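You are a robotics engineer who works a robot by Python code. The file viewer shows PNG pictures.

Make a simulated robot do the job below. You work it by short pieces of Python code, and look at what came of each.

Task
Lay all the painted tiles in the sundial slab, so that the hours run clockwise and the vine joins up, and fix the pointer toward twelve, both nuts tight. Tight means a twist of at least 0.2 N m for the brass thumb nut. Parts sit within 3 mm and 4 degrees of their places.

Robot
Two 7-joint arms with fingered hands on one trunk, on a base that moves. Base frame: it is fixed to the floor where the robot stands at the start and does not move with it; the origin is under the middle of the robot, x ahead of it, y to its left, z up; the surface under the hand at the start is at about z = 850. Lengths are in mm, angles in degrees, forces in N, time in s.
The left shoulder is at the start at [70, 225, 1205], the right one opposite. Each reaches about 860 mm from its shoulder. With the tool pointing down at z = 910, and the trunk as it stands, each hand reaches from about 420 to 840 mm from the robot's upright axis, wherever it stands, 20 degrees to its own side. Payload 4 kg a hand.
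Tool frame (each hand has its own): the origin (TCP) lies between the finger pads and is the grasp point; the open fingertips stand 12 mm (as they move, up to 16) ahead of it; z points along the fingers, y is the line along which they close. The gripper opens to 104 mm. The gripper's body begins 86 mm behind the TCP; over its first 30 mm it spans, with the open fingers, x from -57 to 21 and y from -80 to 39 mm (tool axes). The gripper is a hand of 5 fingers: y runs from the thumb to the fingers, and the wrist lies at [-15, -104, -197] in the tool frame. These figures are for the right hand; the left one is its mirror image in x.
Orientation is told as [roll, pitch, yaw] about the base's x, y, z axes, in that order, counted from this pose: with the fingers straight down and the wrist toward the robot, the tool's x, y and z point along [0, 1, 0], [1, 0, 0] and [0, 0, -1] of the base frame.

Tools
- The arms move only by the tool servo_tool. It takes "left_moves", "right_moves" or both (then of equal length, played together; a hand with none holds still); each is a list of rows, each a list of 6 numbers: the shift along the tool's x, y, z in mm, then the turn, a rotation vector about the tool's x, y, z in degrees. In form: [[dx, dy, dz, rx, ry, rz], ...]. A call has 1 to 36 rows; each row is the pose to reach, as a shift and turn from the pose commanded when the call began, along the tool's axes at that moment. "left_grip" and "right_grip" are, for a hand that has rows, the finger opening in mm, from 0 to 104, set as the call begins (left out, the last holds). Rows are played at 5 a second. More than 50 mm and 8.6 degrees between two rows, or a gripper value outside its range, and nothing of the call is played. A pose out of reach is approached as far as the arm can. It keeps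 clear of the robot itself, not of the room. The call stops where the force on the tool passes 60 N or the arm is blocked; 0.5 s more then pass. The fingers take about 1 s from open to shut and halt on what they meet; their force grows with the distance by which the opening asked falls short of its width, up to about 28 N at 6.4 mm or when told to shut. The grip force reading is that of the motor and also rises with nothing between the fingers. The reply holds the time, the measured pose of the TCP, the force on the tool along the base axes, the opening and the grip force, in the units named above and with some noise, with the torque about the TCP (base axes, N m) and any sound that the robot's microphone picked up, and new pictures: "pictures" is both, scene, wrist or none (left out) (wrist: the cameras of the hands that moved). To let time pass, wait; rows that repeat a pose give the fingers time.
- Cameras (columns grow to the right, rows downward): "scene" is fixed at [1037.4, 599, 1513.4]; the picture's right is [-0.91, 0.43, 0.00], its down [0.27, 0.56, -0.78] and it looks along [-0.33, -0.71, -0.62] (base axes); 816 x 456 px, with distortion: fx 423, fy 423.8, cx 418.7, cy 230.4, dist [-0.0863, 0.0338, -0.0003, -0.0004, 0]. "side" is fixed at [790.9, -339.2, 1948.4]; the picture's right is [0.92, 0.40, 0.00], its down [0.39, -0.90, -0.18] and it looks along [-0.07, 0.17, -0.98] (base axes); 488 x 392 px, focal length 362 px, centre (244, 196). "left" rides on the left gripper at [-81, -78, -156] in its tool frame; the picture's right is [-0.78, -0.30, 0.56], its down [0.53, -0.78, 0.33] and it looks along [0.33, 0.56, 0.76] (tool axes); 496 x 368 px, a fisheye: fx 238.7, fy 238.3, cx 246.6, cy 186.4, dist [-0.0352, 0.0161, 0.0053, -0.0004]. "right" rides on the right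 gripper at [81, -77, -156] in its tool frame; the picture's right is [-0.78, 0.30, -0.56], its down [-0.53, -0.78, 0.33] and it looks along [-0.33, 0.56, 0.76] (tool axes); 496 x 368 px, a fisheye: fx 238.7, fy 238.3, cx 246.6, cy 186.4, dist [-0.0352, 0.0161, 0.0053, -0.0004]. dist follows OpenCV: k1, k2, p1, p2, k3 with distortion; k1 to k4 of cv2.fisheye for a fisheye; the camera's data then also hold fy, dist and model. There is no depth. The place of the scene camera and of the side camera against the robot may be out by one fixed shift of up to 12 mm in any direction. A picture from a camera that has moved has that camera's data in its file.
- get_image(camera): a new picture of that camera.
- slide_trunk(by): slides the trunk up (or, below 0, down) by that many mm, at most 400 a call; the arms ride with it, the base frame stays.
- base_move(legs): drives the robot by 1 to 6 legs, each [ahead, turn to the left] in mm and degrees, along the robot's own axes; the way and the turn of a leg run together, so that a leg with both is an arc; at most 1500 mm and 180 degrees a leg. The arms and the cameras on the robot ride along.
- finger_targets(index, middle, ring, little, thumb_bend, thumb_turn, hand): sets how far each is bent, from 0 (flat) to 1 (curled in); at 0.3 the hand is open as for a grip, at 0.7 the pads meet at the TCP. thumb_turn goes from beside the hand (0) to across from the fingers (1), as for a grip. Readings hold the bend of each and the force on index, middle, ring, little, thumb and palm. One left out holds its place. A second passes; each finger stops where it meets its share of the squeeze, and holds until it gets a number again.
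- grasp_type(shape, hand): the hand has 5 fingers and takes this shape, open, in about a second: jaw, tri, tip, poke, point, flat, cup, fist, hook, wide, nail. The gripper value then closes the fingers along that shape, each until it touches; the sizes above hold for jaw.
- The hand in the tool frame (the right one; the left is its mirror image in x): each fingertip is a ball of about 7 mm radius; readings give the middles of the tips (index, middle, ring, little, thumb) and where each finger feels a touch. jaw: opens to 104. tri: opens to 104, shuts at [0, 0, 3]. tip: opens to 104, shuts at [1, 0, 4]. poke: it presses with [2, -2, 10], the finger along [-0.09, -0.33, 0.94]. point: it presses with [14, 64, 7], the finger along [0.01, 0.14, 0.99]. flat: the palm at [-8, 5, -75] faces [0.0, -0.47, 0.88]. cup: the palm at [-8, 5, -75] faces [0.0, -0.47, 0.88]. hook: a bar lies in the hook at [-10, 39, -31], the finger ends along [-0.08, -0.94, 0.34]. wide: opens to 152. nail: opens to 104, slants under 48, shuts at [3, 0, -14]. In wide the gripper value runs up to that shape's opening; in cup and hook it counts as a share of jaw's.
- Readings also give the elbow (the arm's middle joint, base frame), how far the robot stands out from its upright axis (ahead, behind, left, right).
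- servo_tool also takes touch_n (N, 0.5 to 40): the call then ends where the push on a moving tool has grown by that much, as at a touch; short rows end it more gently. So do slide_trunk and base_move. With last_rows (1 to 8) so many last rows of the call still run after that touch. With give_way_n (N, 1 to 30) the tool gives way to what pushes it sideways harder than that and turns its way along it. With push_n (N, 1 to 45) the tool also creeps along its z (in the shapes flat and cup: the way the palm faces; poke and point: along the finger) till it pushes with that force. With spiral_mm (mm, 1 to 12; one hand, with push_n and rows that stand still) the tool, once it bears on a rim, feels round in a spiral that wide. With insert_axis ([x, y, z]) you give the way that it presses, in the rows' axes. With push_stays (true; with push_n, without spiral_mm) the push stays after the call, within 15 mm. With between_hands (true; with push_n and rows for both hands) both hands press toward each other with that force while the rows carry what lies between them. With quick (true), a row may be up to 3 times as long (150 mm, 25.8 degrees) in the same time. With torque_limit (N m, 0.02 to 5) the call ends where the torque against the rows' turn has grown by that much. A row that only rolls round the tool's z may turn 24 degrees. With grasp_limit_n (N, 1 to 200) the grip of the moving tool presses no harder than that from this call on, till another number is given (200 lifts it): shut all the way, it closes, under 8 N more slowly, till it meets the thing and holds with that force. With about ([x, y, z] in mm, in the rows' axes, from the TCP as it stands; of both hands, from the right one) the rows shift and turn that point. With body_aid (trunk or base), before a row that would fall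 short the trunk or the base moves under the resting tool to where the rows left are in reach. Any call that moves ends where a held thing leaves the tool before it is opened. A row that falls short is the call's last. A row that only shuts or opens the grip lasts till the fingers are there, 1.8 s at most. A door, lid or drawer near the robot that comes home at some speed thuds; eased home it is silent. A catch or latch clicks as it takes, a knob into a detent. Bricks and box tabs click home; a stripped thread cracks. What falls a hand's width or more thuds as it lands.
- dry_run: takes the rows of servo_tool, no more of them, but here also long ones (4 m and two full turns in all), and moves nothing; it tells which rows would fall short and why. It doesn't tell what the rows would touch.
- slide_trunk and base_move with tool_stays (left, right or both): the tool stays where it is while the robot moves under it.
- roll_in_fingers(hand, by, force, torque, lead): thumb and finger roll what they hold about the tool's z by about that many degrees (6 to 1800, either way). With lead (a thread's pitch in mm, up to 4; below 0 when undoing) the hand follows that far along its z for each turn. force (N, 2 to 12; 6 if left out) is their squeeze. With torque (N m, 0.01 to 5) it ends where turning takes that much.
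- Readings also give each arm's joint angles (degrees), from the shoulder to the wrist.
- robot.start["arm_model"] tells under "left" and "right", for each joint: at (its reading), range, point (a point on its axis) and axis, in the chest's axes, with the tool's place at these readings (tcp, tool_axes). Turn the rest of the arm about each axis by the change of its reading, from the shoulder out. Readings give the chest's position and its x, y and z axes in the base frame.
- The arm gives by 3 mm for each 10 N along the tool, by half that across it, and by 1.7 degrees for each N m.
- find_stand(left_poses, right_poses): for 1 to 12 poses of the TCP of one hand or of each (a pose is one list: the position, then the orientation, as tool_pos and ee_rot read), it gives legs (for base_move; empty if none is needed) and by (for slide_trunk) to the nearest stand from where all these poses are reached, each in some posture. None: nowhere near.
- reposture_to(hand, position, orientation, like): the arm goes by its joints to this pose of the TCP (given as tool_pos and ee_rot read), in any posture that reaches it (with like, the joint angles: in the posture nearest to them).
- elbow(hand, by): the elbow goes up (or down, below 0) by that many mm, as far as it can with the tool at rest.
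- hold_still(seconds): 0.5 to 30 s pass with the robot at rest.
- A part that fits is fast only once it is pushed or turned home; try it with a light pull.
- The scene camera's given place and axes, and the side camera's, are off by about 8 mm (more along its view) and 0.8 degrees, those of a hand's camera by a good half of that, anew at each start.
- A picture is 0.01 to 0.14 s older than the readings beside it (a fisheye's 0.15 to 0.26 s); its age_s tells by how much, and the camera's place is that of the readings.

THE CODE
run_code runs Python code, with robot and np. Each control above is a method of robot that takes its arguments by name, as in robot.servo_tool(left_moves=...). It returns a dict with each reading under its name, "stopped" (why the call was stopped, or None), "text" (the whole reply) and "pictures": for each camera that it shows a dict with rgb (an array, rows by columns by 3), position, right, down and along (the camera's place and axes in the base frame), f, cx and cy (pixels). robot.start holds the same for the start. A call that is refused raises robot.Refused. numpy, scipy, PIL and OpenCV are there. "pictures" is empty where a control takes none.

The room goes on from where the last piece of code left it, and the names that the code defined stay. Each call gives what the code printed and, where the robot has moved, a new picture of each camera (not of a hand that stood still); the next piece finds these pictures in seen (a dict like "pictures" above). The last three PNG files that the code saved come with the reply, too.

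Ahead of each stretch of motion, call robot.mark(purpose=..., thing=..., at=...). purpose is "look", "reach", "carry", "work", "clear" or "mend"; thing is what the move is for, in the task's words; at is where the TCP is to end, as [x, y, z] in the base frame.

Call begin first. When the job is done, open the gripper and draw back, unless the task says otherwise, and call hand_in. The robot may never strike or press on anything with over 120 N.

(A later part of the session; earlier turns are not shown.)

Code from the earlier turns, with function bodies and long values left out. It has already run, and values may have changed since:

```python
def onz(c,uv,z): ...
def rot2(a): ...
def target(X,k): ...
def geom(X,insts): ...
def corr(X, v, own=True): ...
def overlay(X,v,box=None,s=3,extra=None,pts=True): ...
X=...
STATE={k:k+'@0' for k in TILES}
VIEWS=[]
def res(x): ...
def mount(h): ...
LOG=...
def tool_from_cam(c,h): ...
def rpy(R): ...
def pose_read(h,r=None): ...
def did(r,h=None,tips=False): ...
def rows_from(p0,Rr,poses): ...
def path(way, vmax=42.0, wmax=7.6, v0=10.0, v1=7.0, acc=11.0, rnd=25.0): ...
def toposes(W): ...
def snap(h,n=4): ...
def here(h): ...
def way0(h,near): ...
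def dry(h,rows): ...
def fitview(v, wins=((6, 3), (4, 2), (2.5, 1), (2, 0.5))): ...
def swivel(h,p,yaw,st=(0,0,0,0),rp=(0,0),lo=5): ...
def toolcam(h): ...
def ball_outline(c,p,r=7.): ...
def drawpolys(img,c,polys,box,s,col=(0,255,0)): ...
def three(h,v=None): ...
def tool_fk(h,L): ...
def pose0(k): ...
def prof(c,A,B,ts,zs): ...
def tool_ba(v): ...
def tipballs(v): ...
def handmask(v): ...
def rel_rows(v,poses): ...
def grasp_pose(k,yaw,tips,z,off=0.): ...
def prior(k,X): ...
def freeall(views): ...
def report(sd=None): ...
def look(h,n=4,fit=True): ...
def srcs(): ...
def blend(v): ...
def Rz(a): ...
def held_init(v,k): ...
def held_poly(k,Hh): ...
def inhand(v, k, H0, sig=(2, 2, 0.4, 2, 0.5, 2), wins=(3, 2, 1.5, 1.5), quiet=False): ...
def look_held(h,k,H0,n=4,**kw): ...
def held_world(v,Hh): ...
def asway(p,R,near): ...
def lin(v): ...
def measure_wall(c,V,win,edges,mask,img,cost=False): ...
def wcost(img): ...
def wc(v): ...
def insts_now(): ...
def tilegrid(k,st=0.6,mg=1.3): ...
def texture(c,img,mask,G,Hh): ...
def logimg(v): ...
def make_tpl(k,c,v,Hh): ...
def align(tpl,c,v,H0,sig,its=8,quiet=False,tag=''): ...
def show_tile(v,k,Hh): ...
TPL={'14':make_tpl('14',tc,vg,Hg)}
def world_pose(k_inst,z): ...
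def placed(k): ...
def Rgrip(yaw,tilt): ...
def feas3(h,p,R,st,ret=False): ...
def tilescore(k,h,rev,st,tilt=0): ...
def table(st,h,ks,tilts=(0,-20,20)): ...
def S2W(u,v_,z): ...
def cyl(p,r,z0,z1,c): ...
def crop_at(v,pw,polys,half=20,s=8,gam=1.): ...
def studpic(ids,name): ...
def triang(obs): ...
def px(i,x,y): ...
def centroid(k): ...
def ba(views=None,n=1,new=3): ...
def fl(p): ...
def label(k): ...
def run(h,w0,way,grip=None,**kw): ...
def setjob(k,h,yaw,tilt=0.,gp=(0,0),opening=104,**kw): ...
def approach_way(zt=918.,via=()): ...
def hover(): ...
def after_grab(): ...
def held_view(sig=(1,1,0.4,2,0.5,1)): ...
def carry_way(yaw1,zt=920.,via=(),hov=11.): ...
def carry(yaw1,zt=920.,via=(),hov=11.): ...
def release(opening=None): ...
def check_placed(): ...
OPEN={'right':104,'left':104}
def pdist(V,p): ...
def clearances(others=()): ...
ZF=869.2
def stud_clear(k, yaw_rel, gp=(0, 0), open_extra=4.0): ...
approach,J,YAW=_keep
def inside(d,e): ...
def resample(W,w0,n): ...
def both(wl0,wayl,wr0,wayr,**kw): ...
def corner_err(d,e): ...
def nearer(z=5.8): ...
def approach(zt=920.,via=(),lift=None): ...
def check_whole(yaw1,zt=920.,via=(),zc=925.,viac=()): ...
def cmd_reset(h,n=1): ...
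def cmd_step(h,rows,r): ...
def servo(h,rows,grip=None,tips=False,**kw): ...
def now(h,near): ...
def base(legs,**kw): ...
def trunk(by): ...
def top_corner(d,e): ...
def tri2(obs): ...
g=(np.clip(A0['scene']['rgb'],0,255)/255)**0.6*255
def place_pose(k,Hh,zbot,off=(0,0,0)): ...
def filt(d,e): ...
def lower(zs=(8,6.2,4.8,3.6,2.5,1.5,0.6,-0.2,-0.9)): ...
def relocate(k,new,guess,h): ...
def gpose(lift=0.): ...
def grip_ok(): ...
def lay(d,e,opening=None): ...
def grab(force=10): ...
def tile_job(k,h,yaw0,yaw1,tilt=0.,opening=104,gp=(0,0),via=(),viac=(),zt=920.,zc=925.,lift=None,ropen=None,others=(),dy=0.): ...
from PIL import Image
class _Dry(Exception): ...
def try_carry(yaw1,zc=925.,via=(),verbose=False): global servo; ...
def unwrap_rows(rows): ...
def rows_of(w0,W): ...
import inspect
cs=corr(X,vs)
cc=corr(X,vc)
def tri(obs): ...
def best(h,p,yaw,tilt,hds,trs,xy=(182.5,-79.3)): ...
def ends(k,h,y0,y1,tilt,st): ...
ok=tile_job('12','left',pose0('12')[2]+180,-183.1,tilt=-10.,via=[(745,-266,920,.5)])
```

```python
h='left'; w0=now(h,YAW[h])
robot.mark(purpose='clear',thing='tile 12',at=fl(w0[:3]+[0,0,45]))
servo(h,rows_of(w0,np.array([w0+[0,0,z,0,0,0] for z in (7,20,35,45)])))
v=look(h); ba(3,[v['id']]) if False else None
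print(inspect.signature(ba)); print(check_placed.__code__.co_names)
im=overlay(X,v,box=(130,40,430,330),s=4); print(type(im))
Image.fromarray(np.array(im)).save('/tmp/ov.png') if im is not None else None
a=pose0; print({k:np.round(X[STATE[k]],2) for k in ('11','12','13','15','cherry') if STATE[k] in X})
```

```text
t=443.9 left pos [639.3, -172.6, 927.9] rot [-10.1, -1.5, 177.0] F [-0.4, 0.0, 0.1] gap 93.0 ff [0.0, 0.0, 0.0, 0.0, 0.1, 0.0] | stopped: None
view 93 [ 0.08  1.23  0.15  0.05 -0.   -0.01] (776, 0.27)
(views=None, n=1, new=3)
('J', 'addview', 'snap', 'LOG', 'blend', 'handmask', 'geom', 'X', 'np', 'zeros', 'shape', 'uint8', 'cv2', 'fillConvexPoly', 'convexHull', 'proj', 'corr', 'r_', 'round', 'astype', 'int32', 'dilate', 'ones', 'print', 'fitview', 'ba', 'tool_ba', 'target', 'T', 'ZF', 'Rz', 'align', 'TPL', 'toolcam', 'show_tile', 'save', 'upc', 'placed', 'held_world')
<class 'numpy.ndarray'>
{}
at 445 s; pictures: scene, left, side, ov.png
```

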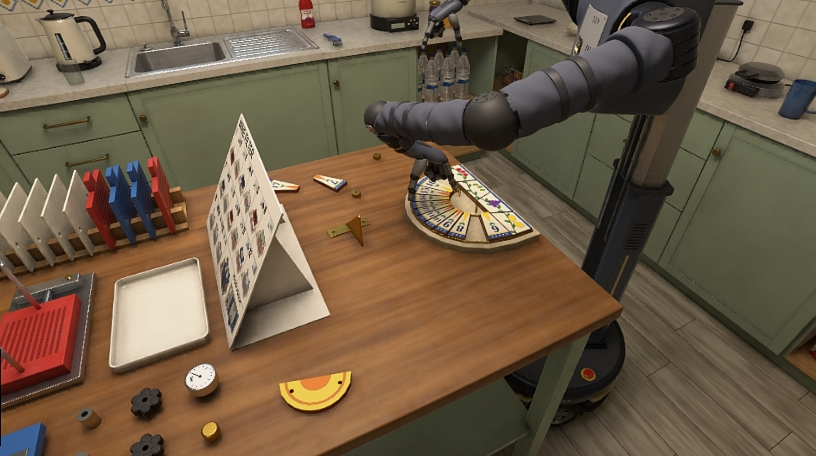

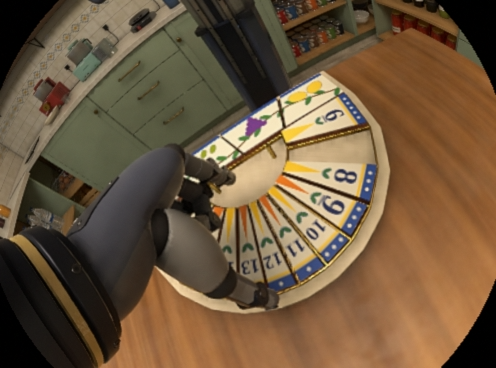

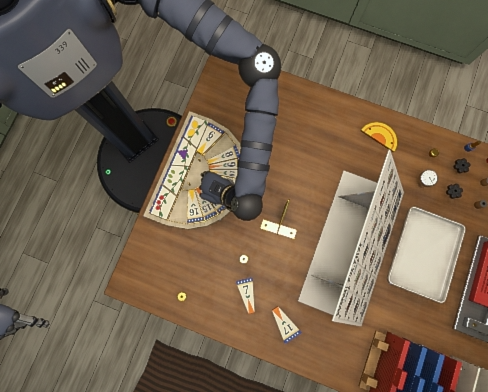

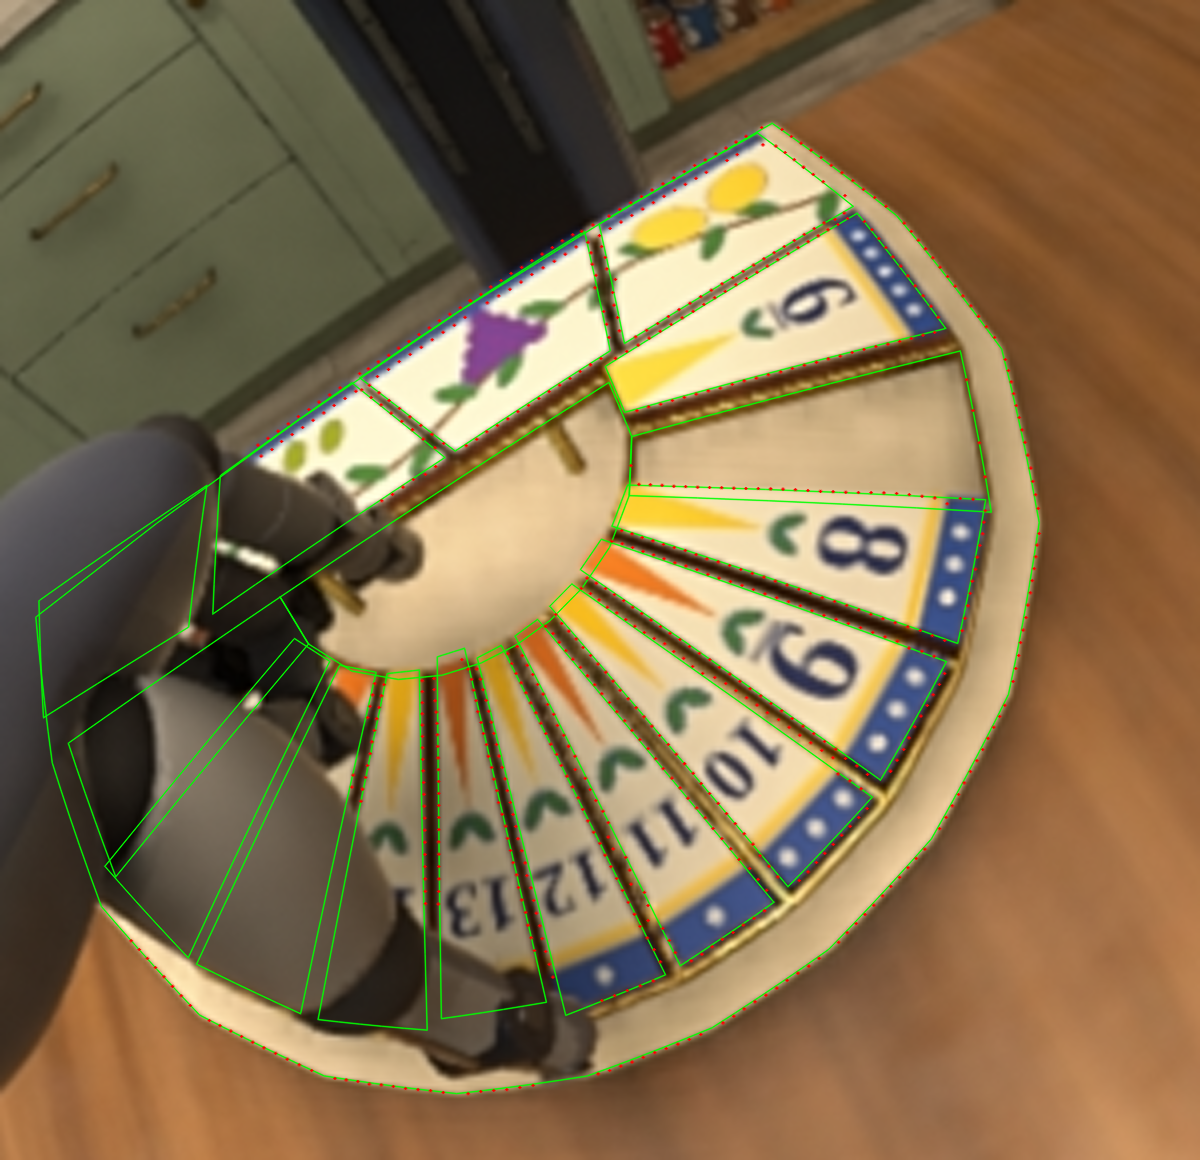

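```python
def audit(v,ks,sig=(2,2,2,3,3,3)):
    c=corr(X,v); out={}
    for k in ks:
        b=target(X,k); H0=(np.r_[b[:2],ZF+10.],Rz(b[2]))
        try:
            Hh=align(TPL[k],c,v,H0,sig,tag=k)
            out[k]=Hh
        except Exception as e: print(k,'fail',repr(e)[:80])
    return out
o=audit(VIEWS[-1],['6','8','9','10','11','12','13','14','lemon','grape'])
print(X.keys())
print(report() if False else '')
```

```text
6pattern fit: change [-0.55  2.16 -1.12  0.11 -0.2   0.23] ncc 0.960 n 9164
   8pattern fit: change [ 0.26  0.83 -0.19  0.77 -0.06  0.03] ncc 0.981 n 6152
   9pattern fit: change [-1.05  0.14 -0.35 -0.22  0.55 -0.13] ncc 0.987 n 4810
   10pattern fit: change [-0.23 -0.31 -0.27  0.53  0.19 -0.09] ncc 0.981 n 3955
   11pattern fit: change [ 0.38  0.08 -0.4   0.96  0.08 -0.07] ncc 0.993 n 3517
   12pattern fit: change [ 0.47 -0.25 -0.38  0.29  0.48 -0.23] ncc 0.992 n 3386
   13pattern fit: change [-0.42  0.38  0.86  1.22 -0.48  0.03] ncc 0.971 n 2620
   14pattern fit: change [-2.95 -2.3  -4.74  2.1   1.7   0.19] ncc 0.975 n 2048
   lemonpattern fit: change [-1.6   1.2  -1.1   0.11  0.29 -0.39] ncc 0.930 n 11111
   grapepattern fit: change [-5.19 -0.51 -3.56  0.64  0.74 -0.15] ncc 0.913 n 9640
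dict_keys(['sx', 'sy', 'sa', 'zw', 'zt', 'zp', 'sl', 'ri', 'ro', 'dp', 't1', 't2', 't3', 'b1', 'b2', 'b3', 'g', '16@0x', '16@0y', '16@0a', '8@0x', '8@0y', '8@0a', '13@0x', '13@0y', '13@0a', '15@0x', '15@0y', '15@0a', '11@0x', '11@0y', '11@0a', '10@0x', '10@0y', '10@0a', '9@0x', '9@0y', '9@0a', '12@0x', '12@0y', '12@0a', '7@0x', '7@0y', '7@0a', '17@0x', '17@0y', '17@0a', '6@0x', '6@0y', '6@0a', '14@0x', '14@0y', '14@0a', 'olive@0x', 'olive@0y', 'olive@0a', 'grape@0x', 'grape@0y', 'grape@0a', 'cherry@0x', 'cherry@0y', 'cherry@0a', 'lemon@0x', 'lemon@0y', 'lemon@0a', 'sun@0x', 'sun@0y', 'sun@0a', 'side0', 'side1', 'side2', 'side3', 'side4', 'side5', 'sideb', 'scene0', 'scene1', 'scene2', 'scene3', 'scene4', 'scene5', 'sceneb', 'left0', 'left1', 'left2', 'left3', 'left4', 'left5', 'leftb', 'right0', 'right1', 'right2', 'right3', 'right4', 'right5', 'rightb', 'v0_0', 'v0_1', 'v0_2', 'v0_3', 'v0_4', 'v0_5', 'v1_0', 'v1_1', 'v1_2', 'v1_3', 'v1_4', 'v1_5', 'v4_0', 'v4_1', 'v4_2', 'v4_3', 'v4_4', 'v4_5', 'v5_0', 'v5_1', 'v5_2', 'v5_3', 'v5_4', 'v5_5', 'v6_0', 'v6_1', 'v6_2', 'v6_3', 'v6_4', 'v6_5', 'lemon@0bx', 'lemon@0by', 'lemon@0ba', 'v9_0', 'v9_1', 'v9_2', 'v9_3', 'v9_4', 'v9_5', 'v10_0', 'v10_1', 'v10_2', 'v10_3', 'v10_4', 'v10_5', 'leftc', 'rightc', 'sidec', 'scenec', 'v11_0', 'v11_1', 'v11_2', 'v11_3', 'v11_4', 'v11_5', 'v12_0', 'v12_1', 'v12_2', 'v12_3', 'v12_4', 'v12_5', 'rim', 'rim2', 'zf', 'v13_0', 'v13_1', 'v13_2', 'v13_3', 'v13_4', 'v13_5', 'v14_0', 'v14_1', 'v14_2', 'v14_3', 'v14_4', 'v14_5', '14@1x', '14@1y', '14@1a', 'v15_0', 'v15_1', 'v15_2', 'v15_3', 'v15_4', 'v15_5', 'v16_0', 'v16_1', 'v16_2', 'v16_3', 'v16_4', 'v16_5', 'v17_0', 'v17_1', 'v17_2', 'v17_3', 'v17_4', 'v17_5', 'v18_0', 'v18_1', 'v18_2', 'v18_3', 'v18_4', 'v18_5', 'v19_0', 'v19_1', 'v19_2', 'v19_3',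 'v19_4', 'v19_5', 'v20_0', 'v20_1', 'v20_2', 'v20_3', 'v20_4', 'v20_5', 'v21_0', 'v21_1', 'v21_2', 'v21_3', 'v21_4', 'v21_5', 'lemon@1x', 'lemon@1y', 'lemon@1a', 'v24_0', 'v24_1', 'v24_2', 'v24_3', 'v24_4', 'v24_5', 'v25_0', 'v25_1', 'v25_2', 'v25_3', 'v25_4', 'v25_5', 'v26_0', 'v26_1', 'v26_2', 'v26_3', 'v26_4', 'v26_5', 'v27_0', 'v27_1', 'v27_2', 'v27_3', 'v27_4', 'v27_5', 'v28_0', 'v28_1', 'v28_2', 'v28_3', 'v28_4', 'v28_5', '6@1x', '6@1y', '6@1a', 'v29_0', 'v29_1', 'v29_2', 'v29_3', 'v29_4', 'v29_5', 'v30_0', 'v30_1', 'v30_2', 'v30_3', 'v30_4', 'v30_5', 'v31_0', 'v31_1', 'v31_2', 'v31_3', 'v31_4', 'v31_5', 'v32_0', 'v32_1', 'v32_2', 'v32_3', 'v32_4', 'v32_5', 'v33_0', 'v33_1', 'v33_2', 'v33_3', 'v33_4', 'v33_5', 'v34_0', 'v34_1', 'v34_2', 'v34_3', 'v34_4', 'v34_5', 'v35_0', 'v35_1', 'v35_2', 'v35_3', 'v35_4', 'v35_5', '16@1x', '16@1y', '16@1a', 'v36_0', 'v36_1', 'v36_2', 'v36_3', 'v36_4', 'v36_5', 'v37_0', 'v37_1', 'v37_2', 'v37_3', 'v37_4', 'v37_5', 'v38_0', 'v38_1', 'v38_2', 'v38_3', 'v38_4', 'v38_5', 'v39_0', 'v39_1', 'v39_2', 'v39_3', 'v39_4', 'v39_5', 'v40_0', 'v40_1', 'v40_2', 'v40_3', 'v40_4', 'v40_5', 'v41_0', 'v41_1', 'v41_2', 'v41_3', 'v41_4', 'v41_5', 'olive@1x', 'olive@1y', 'olive@1a', 'v42_0', 'v42_1', 'v42_2', 'v42_3', 'v42_4', 'v42_5', 'v43_0', 'v43_1', 'v43_2', 'v43_3', 'v43_4', 'v43_5', 'v44_0', 'v44_1', 'v44_2', 'v44_3', 'v44_4', 'v44_5', 'v45_0', 'v45_1', 'v45_2', 'v45_3', 'v45_4', 'v45_5', 'v46_0', 'v46_1', 'v46_2', 'v46_3', 'v46_4', 'v46_5', 'v47_0', 'v47_1', 'v47_2', 'v47_3', 'v47_4', 'v47_5', 'v48_0', 'v48_1', 'v48_2', 'v48_3', 'v48_4', 'v48_5', 'grape@1x', 'grape@1y', 'grape@1a', 'v49_0', 'v49_1', 'v49_2', 'v49_3', 'v49_4', 'v49_5', 'v50_0', 'v50_1', 'v50_2', 'v50_3', 'v50_4', 'v50_5', 'v51_0', 'v51_1', 'v51_2', 'v51_3', 'v51_4', 'v51_5', 'v52_0',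 'v52_1', 'v52_2', 'v52_3', 'v52_4', 'v52_5', 'v53_0', 'v53_1', 'v53_2', 'v53_3', 'v53_4', 'v53_5', '8@1x', '8@1y', '8@1a', 'v54_0', 'v54_1', 'v54_2', 'v54_3', 'v54_4', 'v54_5', 'v55_0', 'v55_1', 'v55_2', 'v55_3', 'v55_4', 'v55_5', 'v56_0', 'v56_1', 'v56_2', 'v56_3', 'v56_4', 'v56_5', 'v57_0', 'v57_1', 'v57_2', 'v57_3', 'v57_4', 'v57_5', 'v58_0', 'v58_1', 'v58_2', 'v58_3', 'v58_4', 'v58_5', 'v59_0', 'v59_1', 'v59_2', 'v59_3', 'v59_4', 'v59_5', '10@1x', '10@1y', '10@1a', 'v60_0', 'v60_1', 'v60_2', 'v60_3', 'v60_4', 'v60_5', 'v61_0', 'v61_1', 'v61_2', 'v61_3', 'v61_4', 'v61_5', '9@0bx', '9@0by', '9@0ba', 'v62_0', 'v62_1', 'v62_2', 'v62_3', 'v62_4', 'v62_5', 'v63_0', 'v63_1', 'v63_2', 'v63_3', 'v63_4', 'v63_5', 'v64_0', 'v64_1', 'v64_2', 'v64_3', 'v64_4', 'v64_5', 'v65_0', 'v65_1', 'v65_2', 'v65_3', 'v65_4', 'v65_5', 'v66_0', 'v66_1', 'v66_2', 'v66_3', 'v66_4', 'v66_5', 'v67_0', 'v67_1', 'v67_2', 'v67_3', 'v67_4', 'v67_5', '9@1x', '9@1y', '9@1a', 'v68_0', 'v68_1', 'v68_2', 'v68_3', 'v68_4', 'v68_5', 'v69_0', 'v69_1', 'v69_2', 'v69_3', 'v69_4', 'v69_5', 'v70_0', 'v70_1', 'v70_2', 'v70_3', 'v70_4', 'v70_5', 'v71_0', 'v71_1', 'v71_2', 'v71_3', 'v71_4', 'v71_5', 'v72_0', 'v72_1', 'v72_2', 'v72_3', 'v72_4', 'v72_5', '13@1x', '13@1y', '13@1a', 'v73_0', 'v73_1', 'v73_2', 'v73_3', 'v73_4', 'v73_5', 'v74_0', 'v74_1', 'v74_2', 'v74_3', 'v74_4', 'v74_5', 'v75_0', 'v75_1', 'v75_2', 'v75_3', 'v75_4', 'v75_5', 'v76_0', 'v76_1', 'v76_2', 'v76_3', 'v76_4', 'v76_5', 'v77_0', 'v77_1', 'v77_2', 'v77_3', 'v77_4', 'v77_5', 'cherry@1x', 'cherry@1y', 'cherry@1a', 'v78_0', 'v78_1', 'v78_2', 'v78_3', 'v78_4', 'v78_5', 'v79_0', 'v79_1', 'v79_2', 'v79_3', 'v79_4', 'v79_5', 'v80_0', 'v80_1', 'v80_2', 'v80_3', 'v80_4', 'v80_5', 'v81_0', 'v81_1', 'v81_2', 'v81_3', 'v81_4', 'v81_5', 'v82_0', 'v82_1', 'v82_2',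 'v82_3', 'v82_4', 'v82_5', '11@1x', '11@1y', '11@1a', 'v83_0', 'v83_1', 'v83_2', 'v83_3', 'v83_4', 'v83_5', 'v84_0', 'v84_1', 'v84_2', 'v84_3', 'v84_4', 'v84_5', 'v85_0', 'v85_1', 'v85_2', 'v85_3', 'v85_4', 'v85_5', 'v86_0', 'v86_1', 'v86_2', 'v86_3', 'v86_4', 'v86_5', 'v87_0', 'v87_1', 'v87_2', 'v87_3', 'v87_4', 'v87_5', '15@1x', '15@1y', '15@1a', 'v88_0', 'v88_1', 'v88_2', 'v88_3', 'v88_4', 'v88_5', 'v89_0', 'v89_1', 'v89_2', 'v89_3', 'v89_4', 'v89_5', 'v90_0', 'v90_1', 'v90_2', 'v90_3', 'v90_4', 'v90_5', 'v91_0', 'v91_1', 'v91_2', 'v91_3', 'v91_4', 'v91_5', 'v92_0', 'v92_1', 'v92_2', 'v92_3', 'v92_4', 'v92_5', '12@1x', '12@1y', '12@1a', 'v93_0', 'v93_1', 'v93_2', 'v93_3', 'v93_4', 'v93_5'])
at 445 s; pictures: none, as the robot has not moved
```

```python
def insts():
    for k,s in STATE.items():
        if '@1' in s:
            b=target(X,k); d=(np.array([X[s+'x'],X[s+'y']])-b[:2])@rot2(b[2]); print(k,d.round(1),round((X[s+'a']-b[2]+180)%360-180,1),end=' | ')
    print()
insts()
b=target(X,'13'); q=b[:2]+rot2(b[2])@np.array([0.1,0.6]); X['13@1x'],X['13@1y'],X['13@1a']=q[0],q[1],b[2]-0.2
robot.mark(purpose='reach',thing='tile 7',at=fl(np.r_[pose0('7')[:2],861]))
r=base([[0,-44.]])
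print(YAW,r['left_tool_pos'],r['right_tool_pos'],r['left_joint angles'])
```

```text
6 [-0.8  0.4] -0.2 | 8 [0.6 0.6] 0.1 | 9 [-0.6  0.1] -0.3 | 10 [ 0.1 -0. ] -0.1 | 11 [ 0.7 -0.3] -0.0 | 12 [1.1 0. ] 0.3 | 13 [-3.4  0.8] -0.3 | 14 [-0.5  0. ] 0.7 | 15 [-0.8 -0.5] -0.5 | 16 [-0.9 -0.4] -0.4 | lemon [0.1 0.2] -0.4 | grape [-0.6 -0.4] 0.4 | olive [-0.6  0.5] -0.0 | cherry [-4.4 -3.3] -4.3 | 
t=447.9 left pos [443.4, -467.6, 928.2] rot [-10.2, -1.4, 132.4] F [0.5, -0.2, -0.2] gap 94.8 ff [0.1, 0.0, 0.0, 0.0, 0.0, 0.1] | stopped: None
t=447.9 right pos [-54.1, -618.2, 1128.4] rot [0.3, 0.0, -55.7] F [-1.0, -0.3, 0.4] gap 90.4 ff [0.1, 0.0, 0.0, 0.1, 0.0, 0.0] | stopped: None
   base [182.2, -79.7, -70.5] [636.0, 270.0, 402.0, 620.0] [180.9, -79.6, 1309.6]
{'right': -55.5, 'left': np.float64(-227.55962757689798)} [443.4, -467.6, 928.2] [-54.1, -618.2, 1128.4] [71.5, 22.1, -94.4, 69.6, 111.2, -94.9, -107.2]
at 448 s; pictures: scene, right, left, side
```

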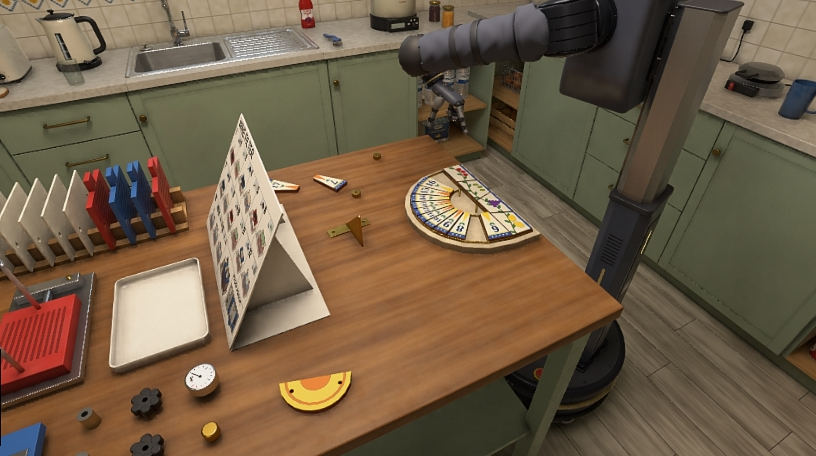

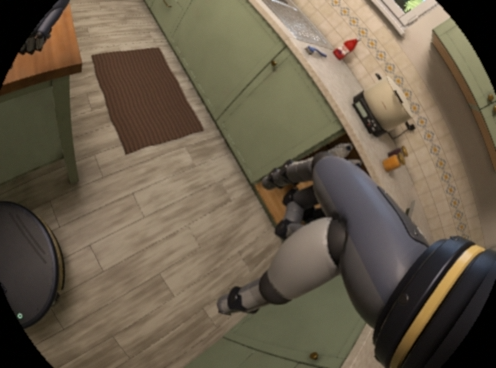

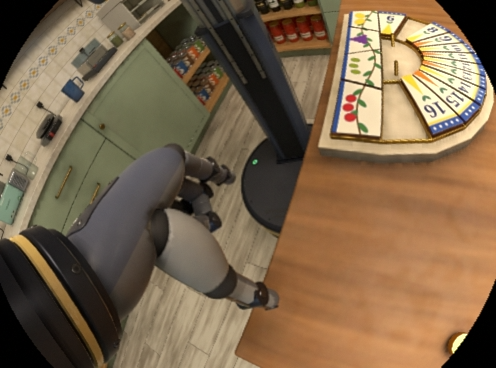

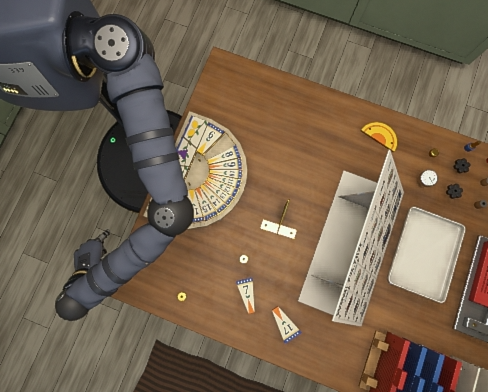

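```python
def setinst(k,d,a):
    b=target(X,k); q=b[:2]+rot2(b[2])@np.array(d); s=STATE[k]; X[s+'x'],X[s+'y'],X[s+'a']=q[0],q[1],b[2]+a
setinst('cherry',(0.5,-0.1),0.07); setinst('12',(0.5,-0.2),0)
v=look('left')
o=audit(v,['cherry','olive','16','15','14','13'])
Image.fromarray(overlay(X,v,box=(305,0,496,175),s=6)).save('/tmp/ov.png'); insts()
```

```text
view 94 [ 0.5   0.95 -0.09  0.06 -0.15  0.04] (659, 0.41)
   cherrypattern fit: change [ 0.09  0.84 -0.41 -0.32  0.71  0.4 ] ncc 0.972 n 10459
   olivepattern fit: change [-0.97  1.52 -0.01 -0.27  0.23 -0.05] ncc 0.943 n 9882
   16pattern fit: change [-1.46 -0.3   0.   -0.06  0.01 -0.34] ncc 0.961 n 7887
   15pattern fit: change [-0.02 -0.28  0.58 -0.75 -0.06 -0.29] ncc 0.933 n 5954
   14pattern fit: change [-1.63  1.79 -0.65 -1.69 -1.04 -0.34] ncc 0.876 n 4869
   13pattern fit: change [-0.44  1.04 -0.1  -1.35 -0.37 -0.93] ncc 0.844 n 3962
6 [-0.8  0.4] -0.2 | 8 [0.6 0.6] 0.1 | 9 [-0.6  0.1] -0.3 | 10 [ 0.1 -0. ] -0.1 | 11 [ 0.7 -0.3] -0.0 | 12 [ 0.5 -0.2] 0.0 | 13 [0.1 0.6] -0.2 | 14 [-0.5  0. ] 0.7 | 15 [-0.8 -0.5] -0.5 | 16 [-0.9 -0.4] -0.4 | lemon [0.1 0.2] -0.4 | grape [-0.6 -0.4] 0.4 | olive [-0.6  0.5] -0.0 | cherry [ 0.5 -0.1] 0.1 |
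at 451 s; pictures: ov.png
```

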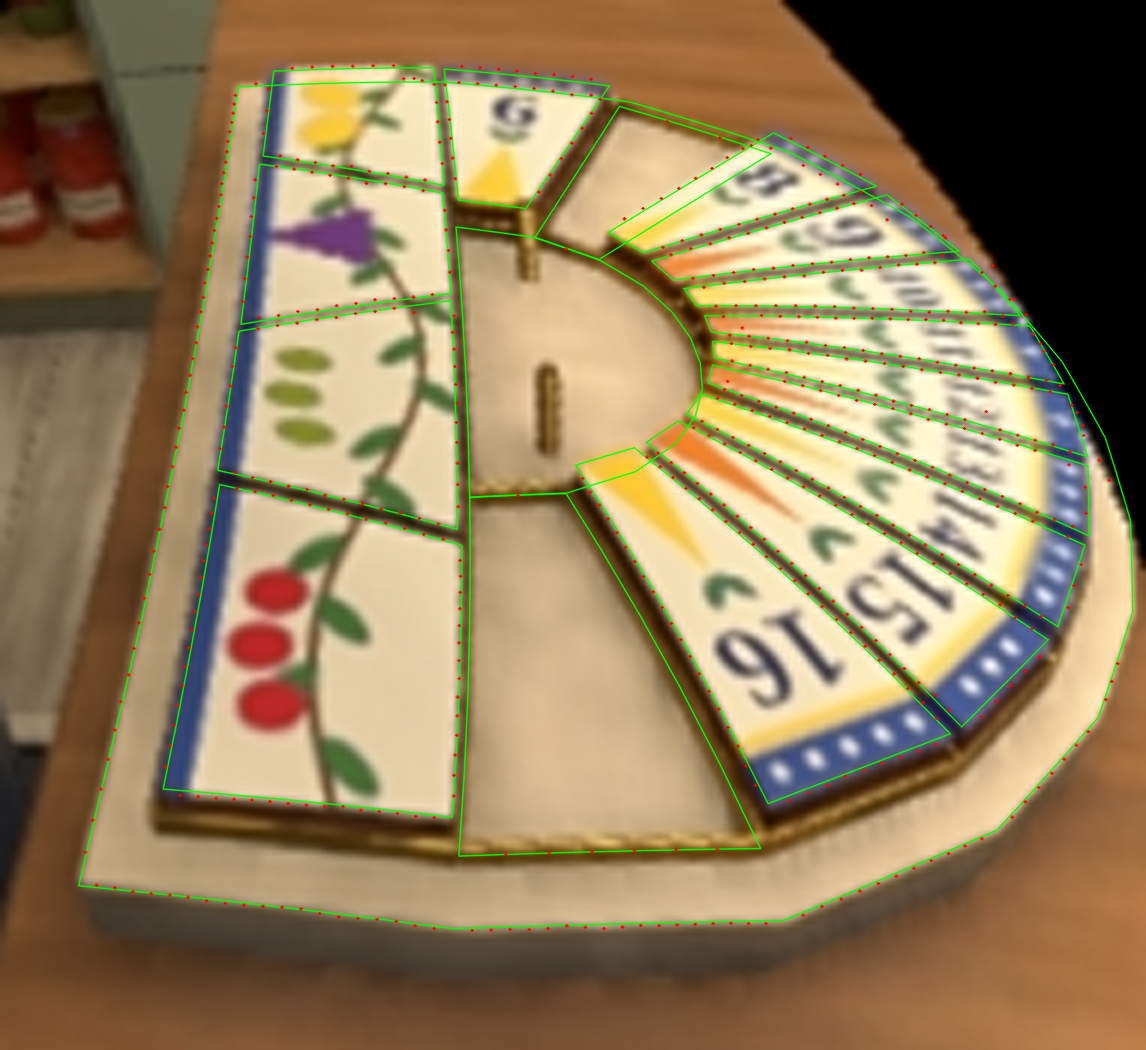

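```python
y0=pose0('7')[2]-180+5; y1=target(X,'7')[2]-180+5
ok=tile_job('7','left',y0,y1,tilt=-10.,gp=(0,-0.6),via=[(650,-450,922,.52)],others=('17',)); print(ok)
```

```text
t=459.1 left pos [839.9, -436.3, 878.4] rot [-10.4, 0.0, -48.6] F [-0.2, -0.1, 0.2] gap 94.8 ff [0.0, 0.1, 0.0, 0.0, 0.1, 0.0] | stopped: None
   rows 29 q [62.4, 70.6, -97.5, 77.9, 56.5, -21.1, 59.8] elbow [742.9, -76.6, 1244.8]
view 95 [-1.47  1.22 -0.91  0.   -0.    0.01] (70, 0.12)
   hover: tile [ 838.71 -435.06  126.24] moved [-0.06 -0.06  0.  ] good edge pts 68 of 69 to go [ 3.62 -0.26 17.99]
   tips [ 0.1 57.9  3. ] [  0.  -59.2   1.2] clearance index/thumb {'7': (np.float64(3.1), np.float64(3.3)), '17': (np.float64(46.8), np.float64(122.4))} ball z 857.7 859.5
   track-seen [ 0.1 -0.3  0.9]
t=463.2 left pos [840.6, -433.3, 860.0] rot [-9.8, 0.1, -49.1] F [0.2, -0.4, 0.4] gap 94.8 ff [0.3, 0.0, 0.1, 0.1, 0.0, 0.1] | stopped: None
t=464.8 left pos [840.2, -433.8, 862.4] rot [-9.8, 0.0, -49.1] F [0.2, 0.1, 2.4] gap 93.2 ff [12.1, 0.1, 0.1, 0.0, 11.4, 0.1] | stopped: None
   tips [0.2, 54.3, 3.9] [-0.1, -54.6, 2.1]
view 96 [-0.73  0.39 -0.17 -0.02 -0.04 -0.01] (2, 0.02)
   pattern fit: change [ 0.97  0.83  0.31 -0.03 -0.39  0.24] ncc 0.981 n 6632
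   in hand [-1.87 -1.16  2.58]
   tips below the top by 1.00, off line by -0.50
t=467.3 left pos [813.0, -396.4, 923.4] rot [-9.6, 0.0, -55.9] F [0.6, 0.4, -0.3] gap 81.9 ff [0.1, 0.0, 0.0, 0.0, 0.0, 0.1] | stopped: stopped in row 6 (left hand): the held thing left the tool; the commanded pose is now the measured one
   (command track reset) [ 231.  -329.1    0. ] [ 0.5 -0.1 58.6]
Traceback (most recent call last):
  File "code91", line 2, in <module>
    ok=tile_job('7','left',y0,y1,tilt=-10.,gp=(0,-0.6),via=[(650,-450,922,.52)],others=('17',)); print(ok)
  File "code66", line 20, in tile_job
    d,e=carry(yaw1,zc,viac,hov=11.5); return lay(d,e,ropen)
        ~~~~~^^^^^^^^^^^^^^^^^^^^^^^
RuntimeError: stopped in row 6 (left hand): the held thing left the tool; the commanded pose is now the measured one
at 467 s; pictures: scene, left, side, hover.png
```

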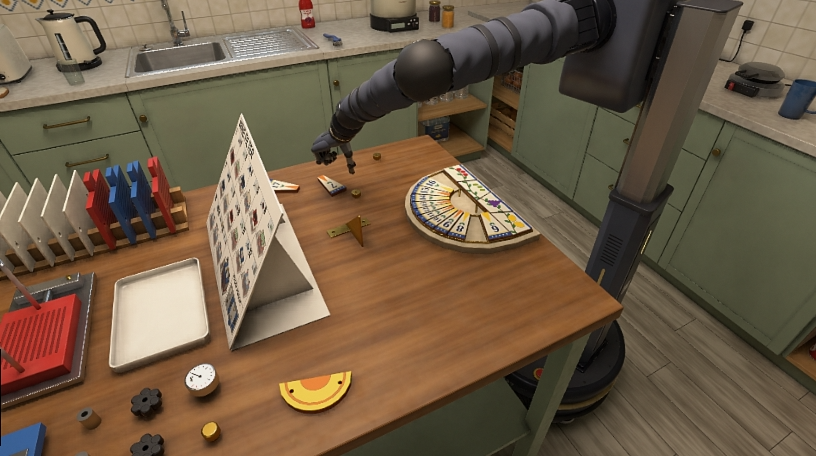

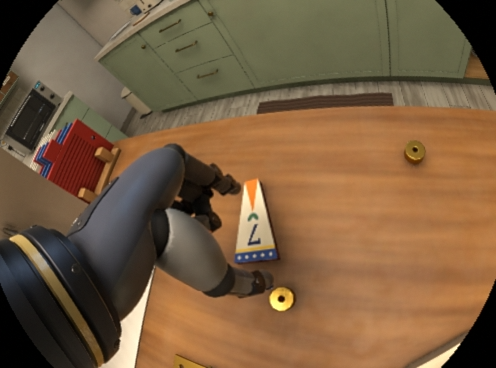

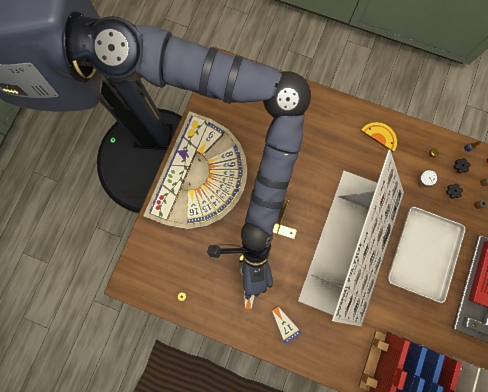

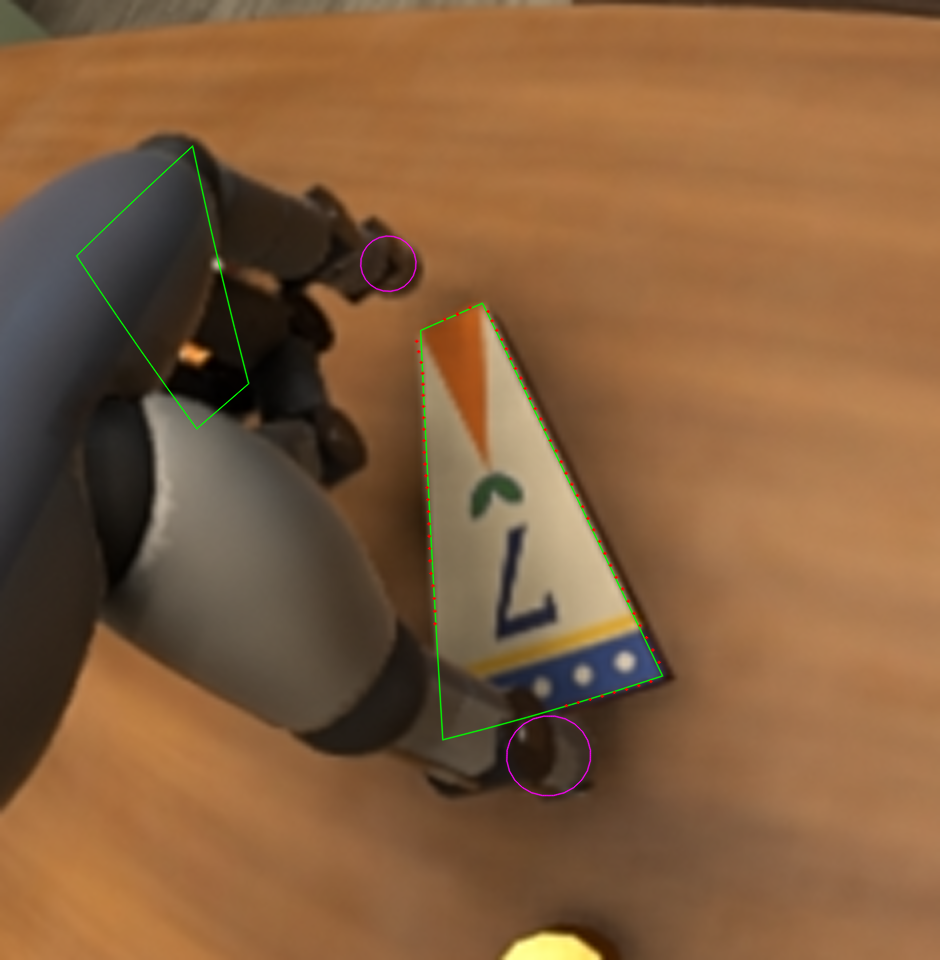

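```python
print([l for l in LOG[-1]['text'].split('\n') if 'sound' in l.lower()], LOG[-1]['text'][:600])
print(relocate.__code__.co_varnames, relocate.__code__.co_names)
c=robot.get_image(camera='left')['pictures']['left']
p1=np.array(onz(c,np.array([251.5,180.5]),859.3)).ravel(); p2=np.array(onz(c,np.array([256.5,261.]),859.3)).ravel()
g=np.r_[(p1+p2)[:2]/2,np.degrees(np.arctan2(*(p2-p1)[1::-1]))]; print(g,np.linalg.norm(p2-p1),pose0('7'))
res=relocate('7','0b',g,'left'); print(pose0('7'),STATE['7'])
Image.fromarray(overlay(X,VIEWS[-1],box=(190,140,340,320),s=6)).save('/tmp/ov.png')
```

```text
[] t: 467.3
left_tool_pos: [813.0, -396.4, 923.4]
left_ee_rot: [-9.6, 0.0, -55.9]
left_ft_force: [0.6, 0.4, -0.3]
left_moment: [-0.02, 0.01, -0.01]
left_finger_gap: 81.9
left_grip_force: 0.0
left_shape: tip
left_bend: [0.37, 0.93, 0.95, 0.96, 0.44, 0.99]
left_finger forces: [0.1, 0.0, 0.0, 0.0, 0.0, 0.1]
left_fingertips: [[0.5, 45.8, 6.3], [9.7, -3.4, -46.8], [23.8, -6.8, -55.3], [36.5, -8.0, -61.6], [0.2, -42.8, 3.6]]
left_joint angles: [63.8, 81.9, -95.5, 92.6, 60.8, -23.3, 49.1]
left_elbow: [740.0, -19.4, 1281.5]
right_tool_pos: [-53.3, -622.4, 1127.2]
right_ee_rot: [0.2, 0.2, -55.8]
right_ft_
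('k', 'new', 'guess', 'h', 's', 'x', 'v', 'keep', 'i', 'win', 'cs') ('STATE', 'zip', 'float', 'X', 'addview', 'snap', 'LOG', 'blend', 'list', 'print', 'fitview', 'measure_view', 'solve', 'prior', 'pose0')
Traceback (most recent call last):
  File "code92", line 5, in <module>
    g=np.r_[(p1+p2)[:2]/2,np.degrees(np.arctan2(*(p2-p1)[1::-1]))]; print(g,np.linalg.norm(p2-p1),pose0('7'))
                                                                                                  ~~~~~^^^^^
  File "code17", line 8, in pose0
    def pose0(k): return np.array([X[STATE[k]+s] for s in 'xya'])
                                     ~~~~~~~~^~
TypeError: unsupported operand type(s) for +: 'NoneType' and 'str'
at 469 s; pictures: none, as the robot has not moved
```

```python
STATE['7']='7@0'; print(g,np.linalg.norm(p2-p1),pose0('7'))
res=relocate('7','0b',g,'left'); print(pose0('7'),STATE['7'])
Image.fromarray(overlay(X,VIEWS[-1],box=(190,140,340,320),s=6)).save('/tmp/ov.png')
# fingertip heights in earlier grips
for r in LOG:
    for h in ('left',):
        if h+'_finger forces' in r and r[h+'_finger forces'][0]>8 and r[h+'_tool_pos'][2]<866: print(r['t'],r[h+'_tool_pos'][2],r[h+'_ft_force'][2],r[h+'_fingertips'][0],r[h+'_fingertips'][4],r[h+'_ee_rot'])
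```

```text
[ 840.86589447 -422.47710134  108.17177205] 97.55840921145246 [ 838.70136051 -435.06813703  126.23474124]
view 97 [ 0.12  0.82 -1.19 -0.04  0.04  0.03] (14, 0.05)
[ 837.82349574 -422.13651296  107.39189864]
[ 837.82349574 -422.13651296  107.39189864] 7@0b
85.4 861.8 1.8 [-0.3, 52.2, 3.6] [-0.2, -57.0, 2.1] [0.0, -0.1, 14.8]
114.1 862.5 0.4 [0.1, 31.8, 3.9] [0.0, -34.0, 2.5] [0.2, 0.2, -102.1]
143.7 861.4 0.1 [-0.7, 31.7, 3.6] [0.3, -35.4, 3.1] [-0.1, -0.1, -111.8]
177.3 862.7 0.2 [0.6, 51.2, 4.1] [0.1, -57.4, 2.2] [0.2, -0.1, 32.3]
208.9 864.4 1.4 [0.0, 53.7, 4.1] [-0.3, -54.4, 1.2] [0.1, -0.2, -6.8]
239.8 863.6 2.3 [-0.2, 53.7, 3.4] [0.5, -54.8, 2.7] [-0.1, 0.2, -87.3]
252.1 862.0 1.5 [0.1, 53.6, 4.2] [-0.1, -53.8, 4.0] [0.1, 0.1, -86.3]
284.1 861.2 1.1 [-0.5, 53.7, 4.8] [-0.2, -54.1, 3.7] [0.0, 0.0, -62.0]
315.2 863.3 1.8 [-1.0, 32.5, 4.0] [0.1, -32.8, 2.8] [-0.3, -0.3, 9.4]
347.9 862.2 0.7 [-0.9, 56.0, 2.3] [-0.3, -52.7, 2.9] [0.1, -0.2, 8.5]
383.6 859.8 1.4 [-0.4, 51.8, 3.4] [0.7, -56.3, 2.7] [-0.1, 0.1, -3.1]
422.8 862.0 0.9 [0.2, 53.1, 4.0] [0.2, -54.6, 4.0] [-10.5, -0.1, 21.2]
464.8 862.4 2.4 [0.2, 54.3, 3.9] [-0.1, -54.6, 2.1] [-9.8, 0.0, -49.1]
at 472 s; pictures: ov.png
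```

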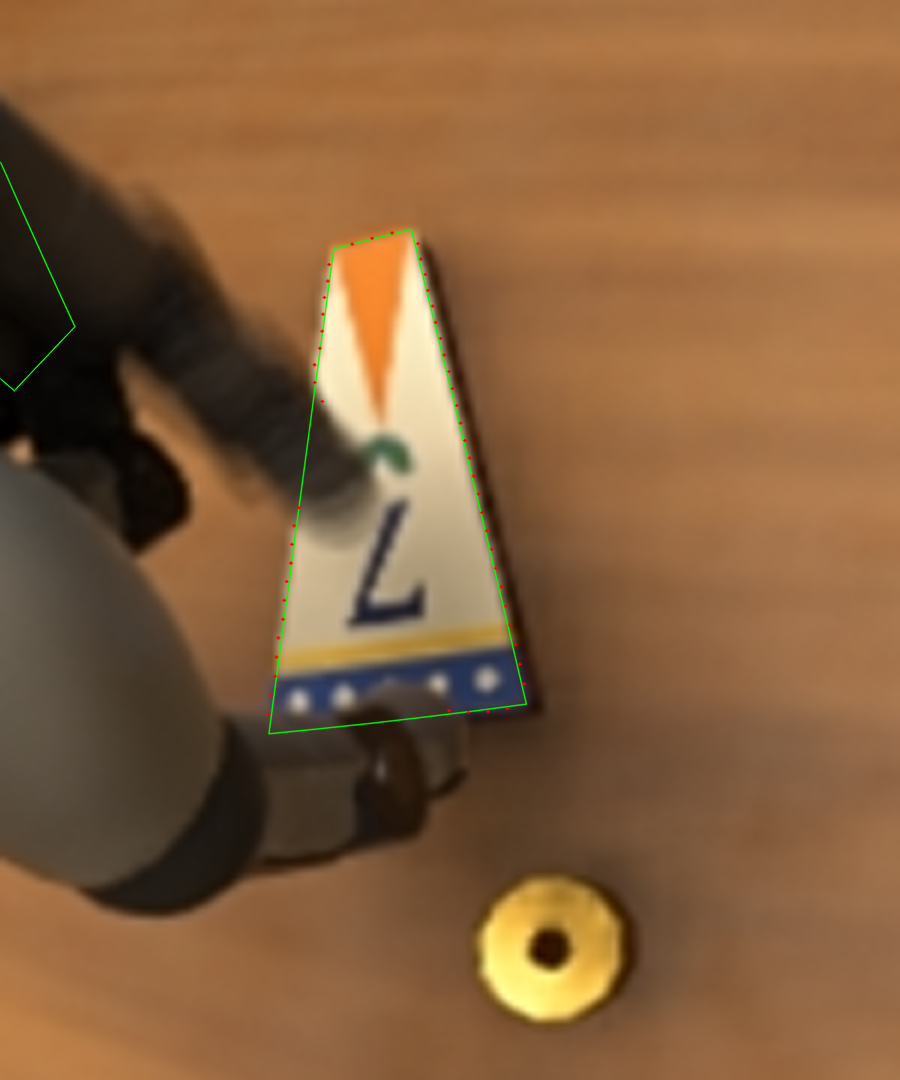

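```python
if '_gpose0' not in globals(): _gpose0=gpose
DEEP=1.0
def gpose(lift=0.): return _gpose0(lift-DEEP)
h='left'; cmd_reset(h); YAW[h]=-55.9; OPEN[h]=0
y0=pose0('7')[2]-180+3; y1=target(X,'7')[2]-180+3
setjob('7',h,y0,-10.,(0,-0.35),104,dy=0.); check_whole(y1,915.)
w0=now(h,YAW[h]); w0_,way=approach_way(915.,()); print(np.round(way,1))
robot.mark(purpose='mend',thing='tile 7',at=fl(gpose()[0]))
g=way[-1]; W=[w0+(g-w0)*np.array([f,f,fz,f,f,f]) for f,fz in ((.2,.05),(.45,.15),(.7,.3),(.9,.5),(1,.72),(1,.9),(1,1))]
servo(h,rows_of(w0,np.array(W)),104); YAW[h]=g[5]; OPEN[h]=104
hover(); clearances(); grab(); grip_ok()
```

```text
[[ 839.4 -421.7  907.   -10.     0.   -69.6]
 [ 839.4 -421.7  879.7  -10.     0.   -69.6]]
t=475.8 left pos [841.2, -420.7, 880.8] rot [-10.3, -0.3, -69.6] F [0.3, 0.0, -1.2] gap 96.8 ff [0.1, 0.0, 0.0, 0.1, 0.0, 0.1] | stopped: None
view 98 [ 1.22 -0.8  -1.21  0.06  0.03 -0.12] (70, 0.12)
   hover: tile [ 838.82 -421.93  107.34] moved [ 1.    0.21 -0.06] good edge pts 70 of 70 to go [ 4.67  0.71 21.26]
   tips [-0.5 58.   2.5] [ -0.5 -59.8   0.7] clearance index/thumb {'7': (np.float64(3.4), np.float64(3.9))} ball z 857.3 859.0
   track-seen [ 1.  -0.2 -1.2]
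t=479.9 left pos [840.7, -420.3, 860.4] rot [-9.9, 0.2, -69.9] F [0.4, 0.4, 0.1] gap 96.8 ff [0.1, 0.0, 0.0, 0.0, 0.0, 0.1] | stopped: None
t=481.5 left pos [839.7, -419.1, 861.3] rot [-9.9, 0.1, -70.0] F [0.1, 0.4, 3.0] gap 93.8 ff [9.9, 0.0, 0.0, 0.0, 10.4, 0.1] | stopped: None
   tips [-0.4, 54.4, 2.7] [0.1, -53.2, 2.4]
view 99 [0. 0. 0. 0. 0. 0.] (0, 0)
   pattern fit: change [ 1.51 -0.04  0.02 -0.28 -0.25  0.2 ] ncc 0.984 n 6661
   in hand [-1.36  0.93  1.51]
   tips below the top by 1.98, off line by 0.07
at 482 s; pictures: scene, left, side, hover.png
```

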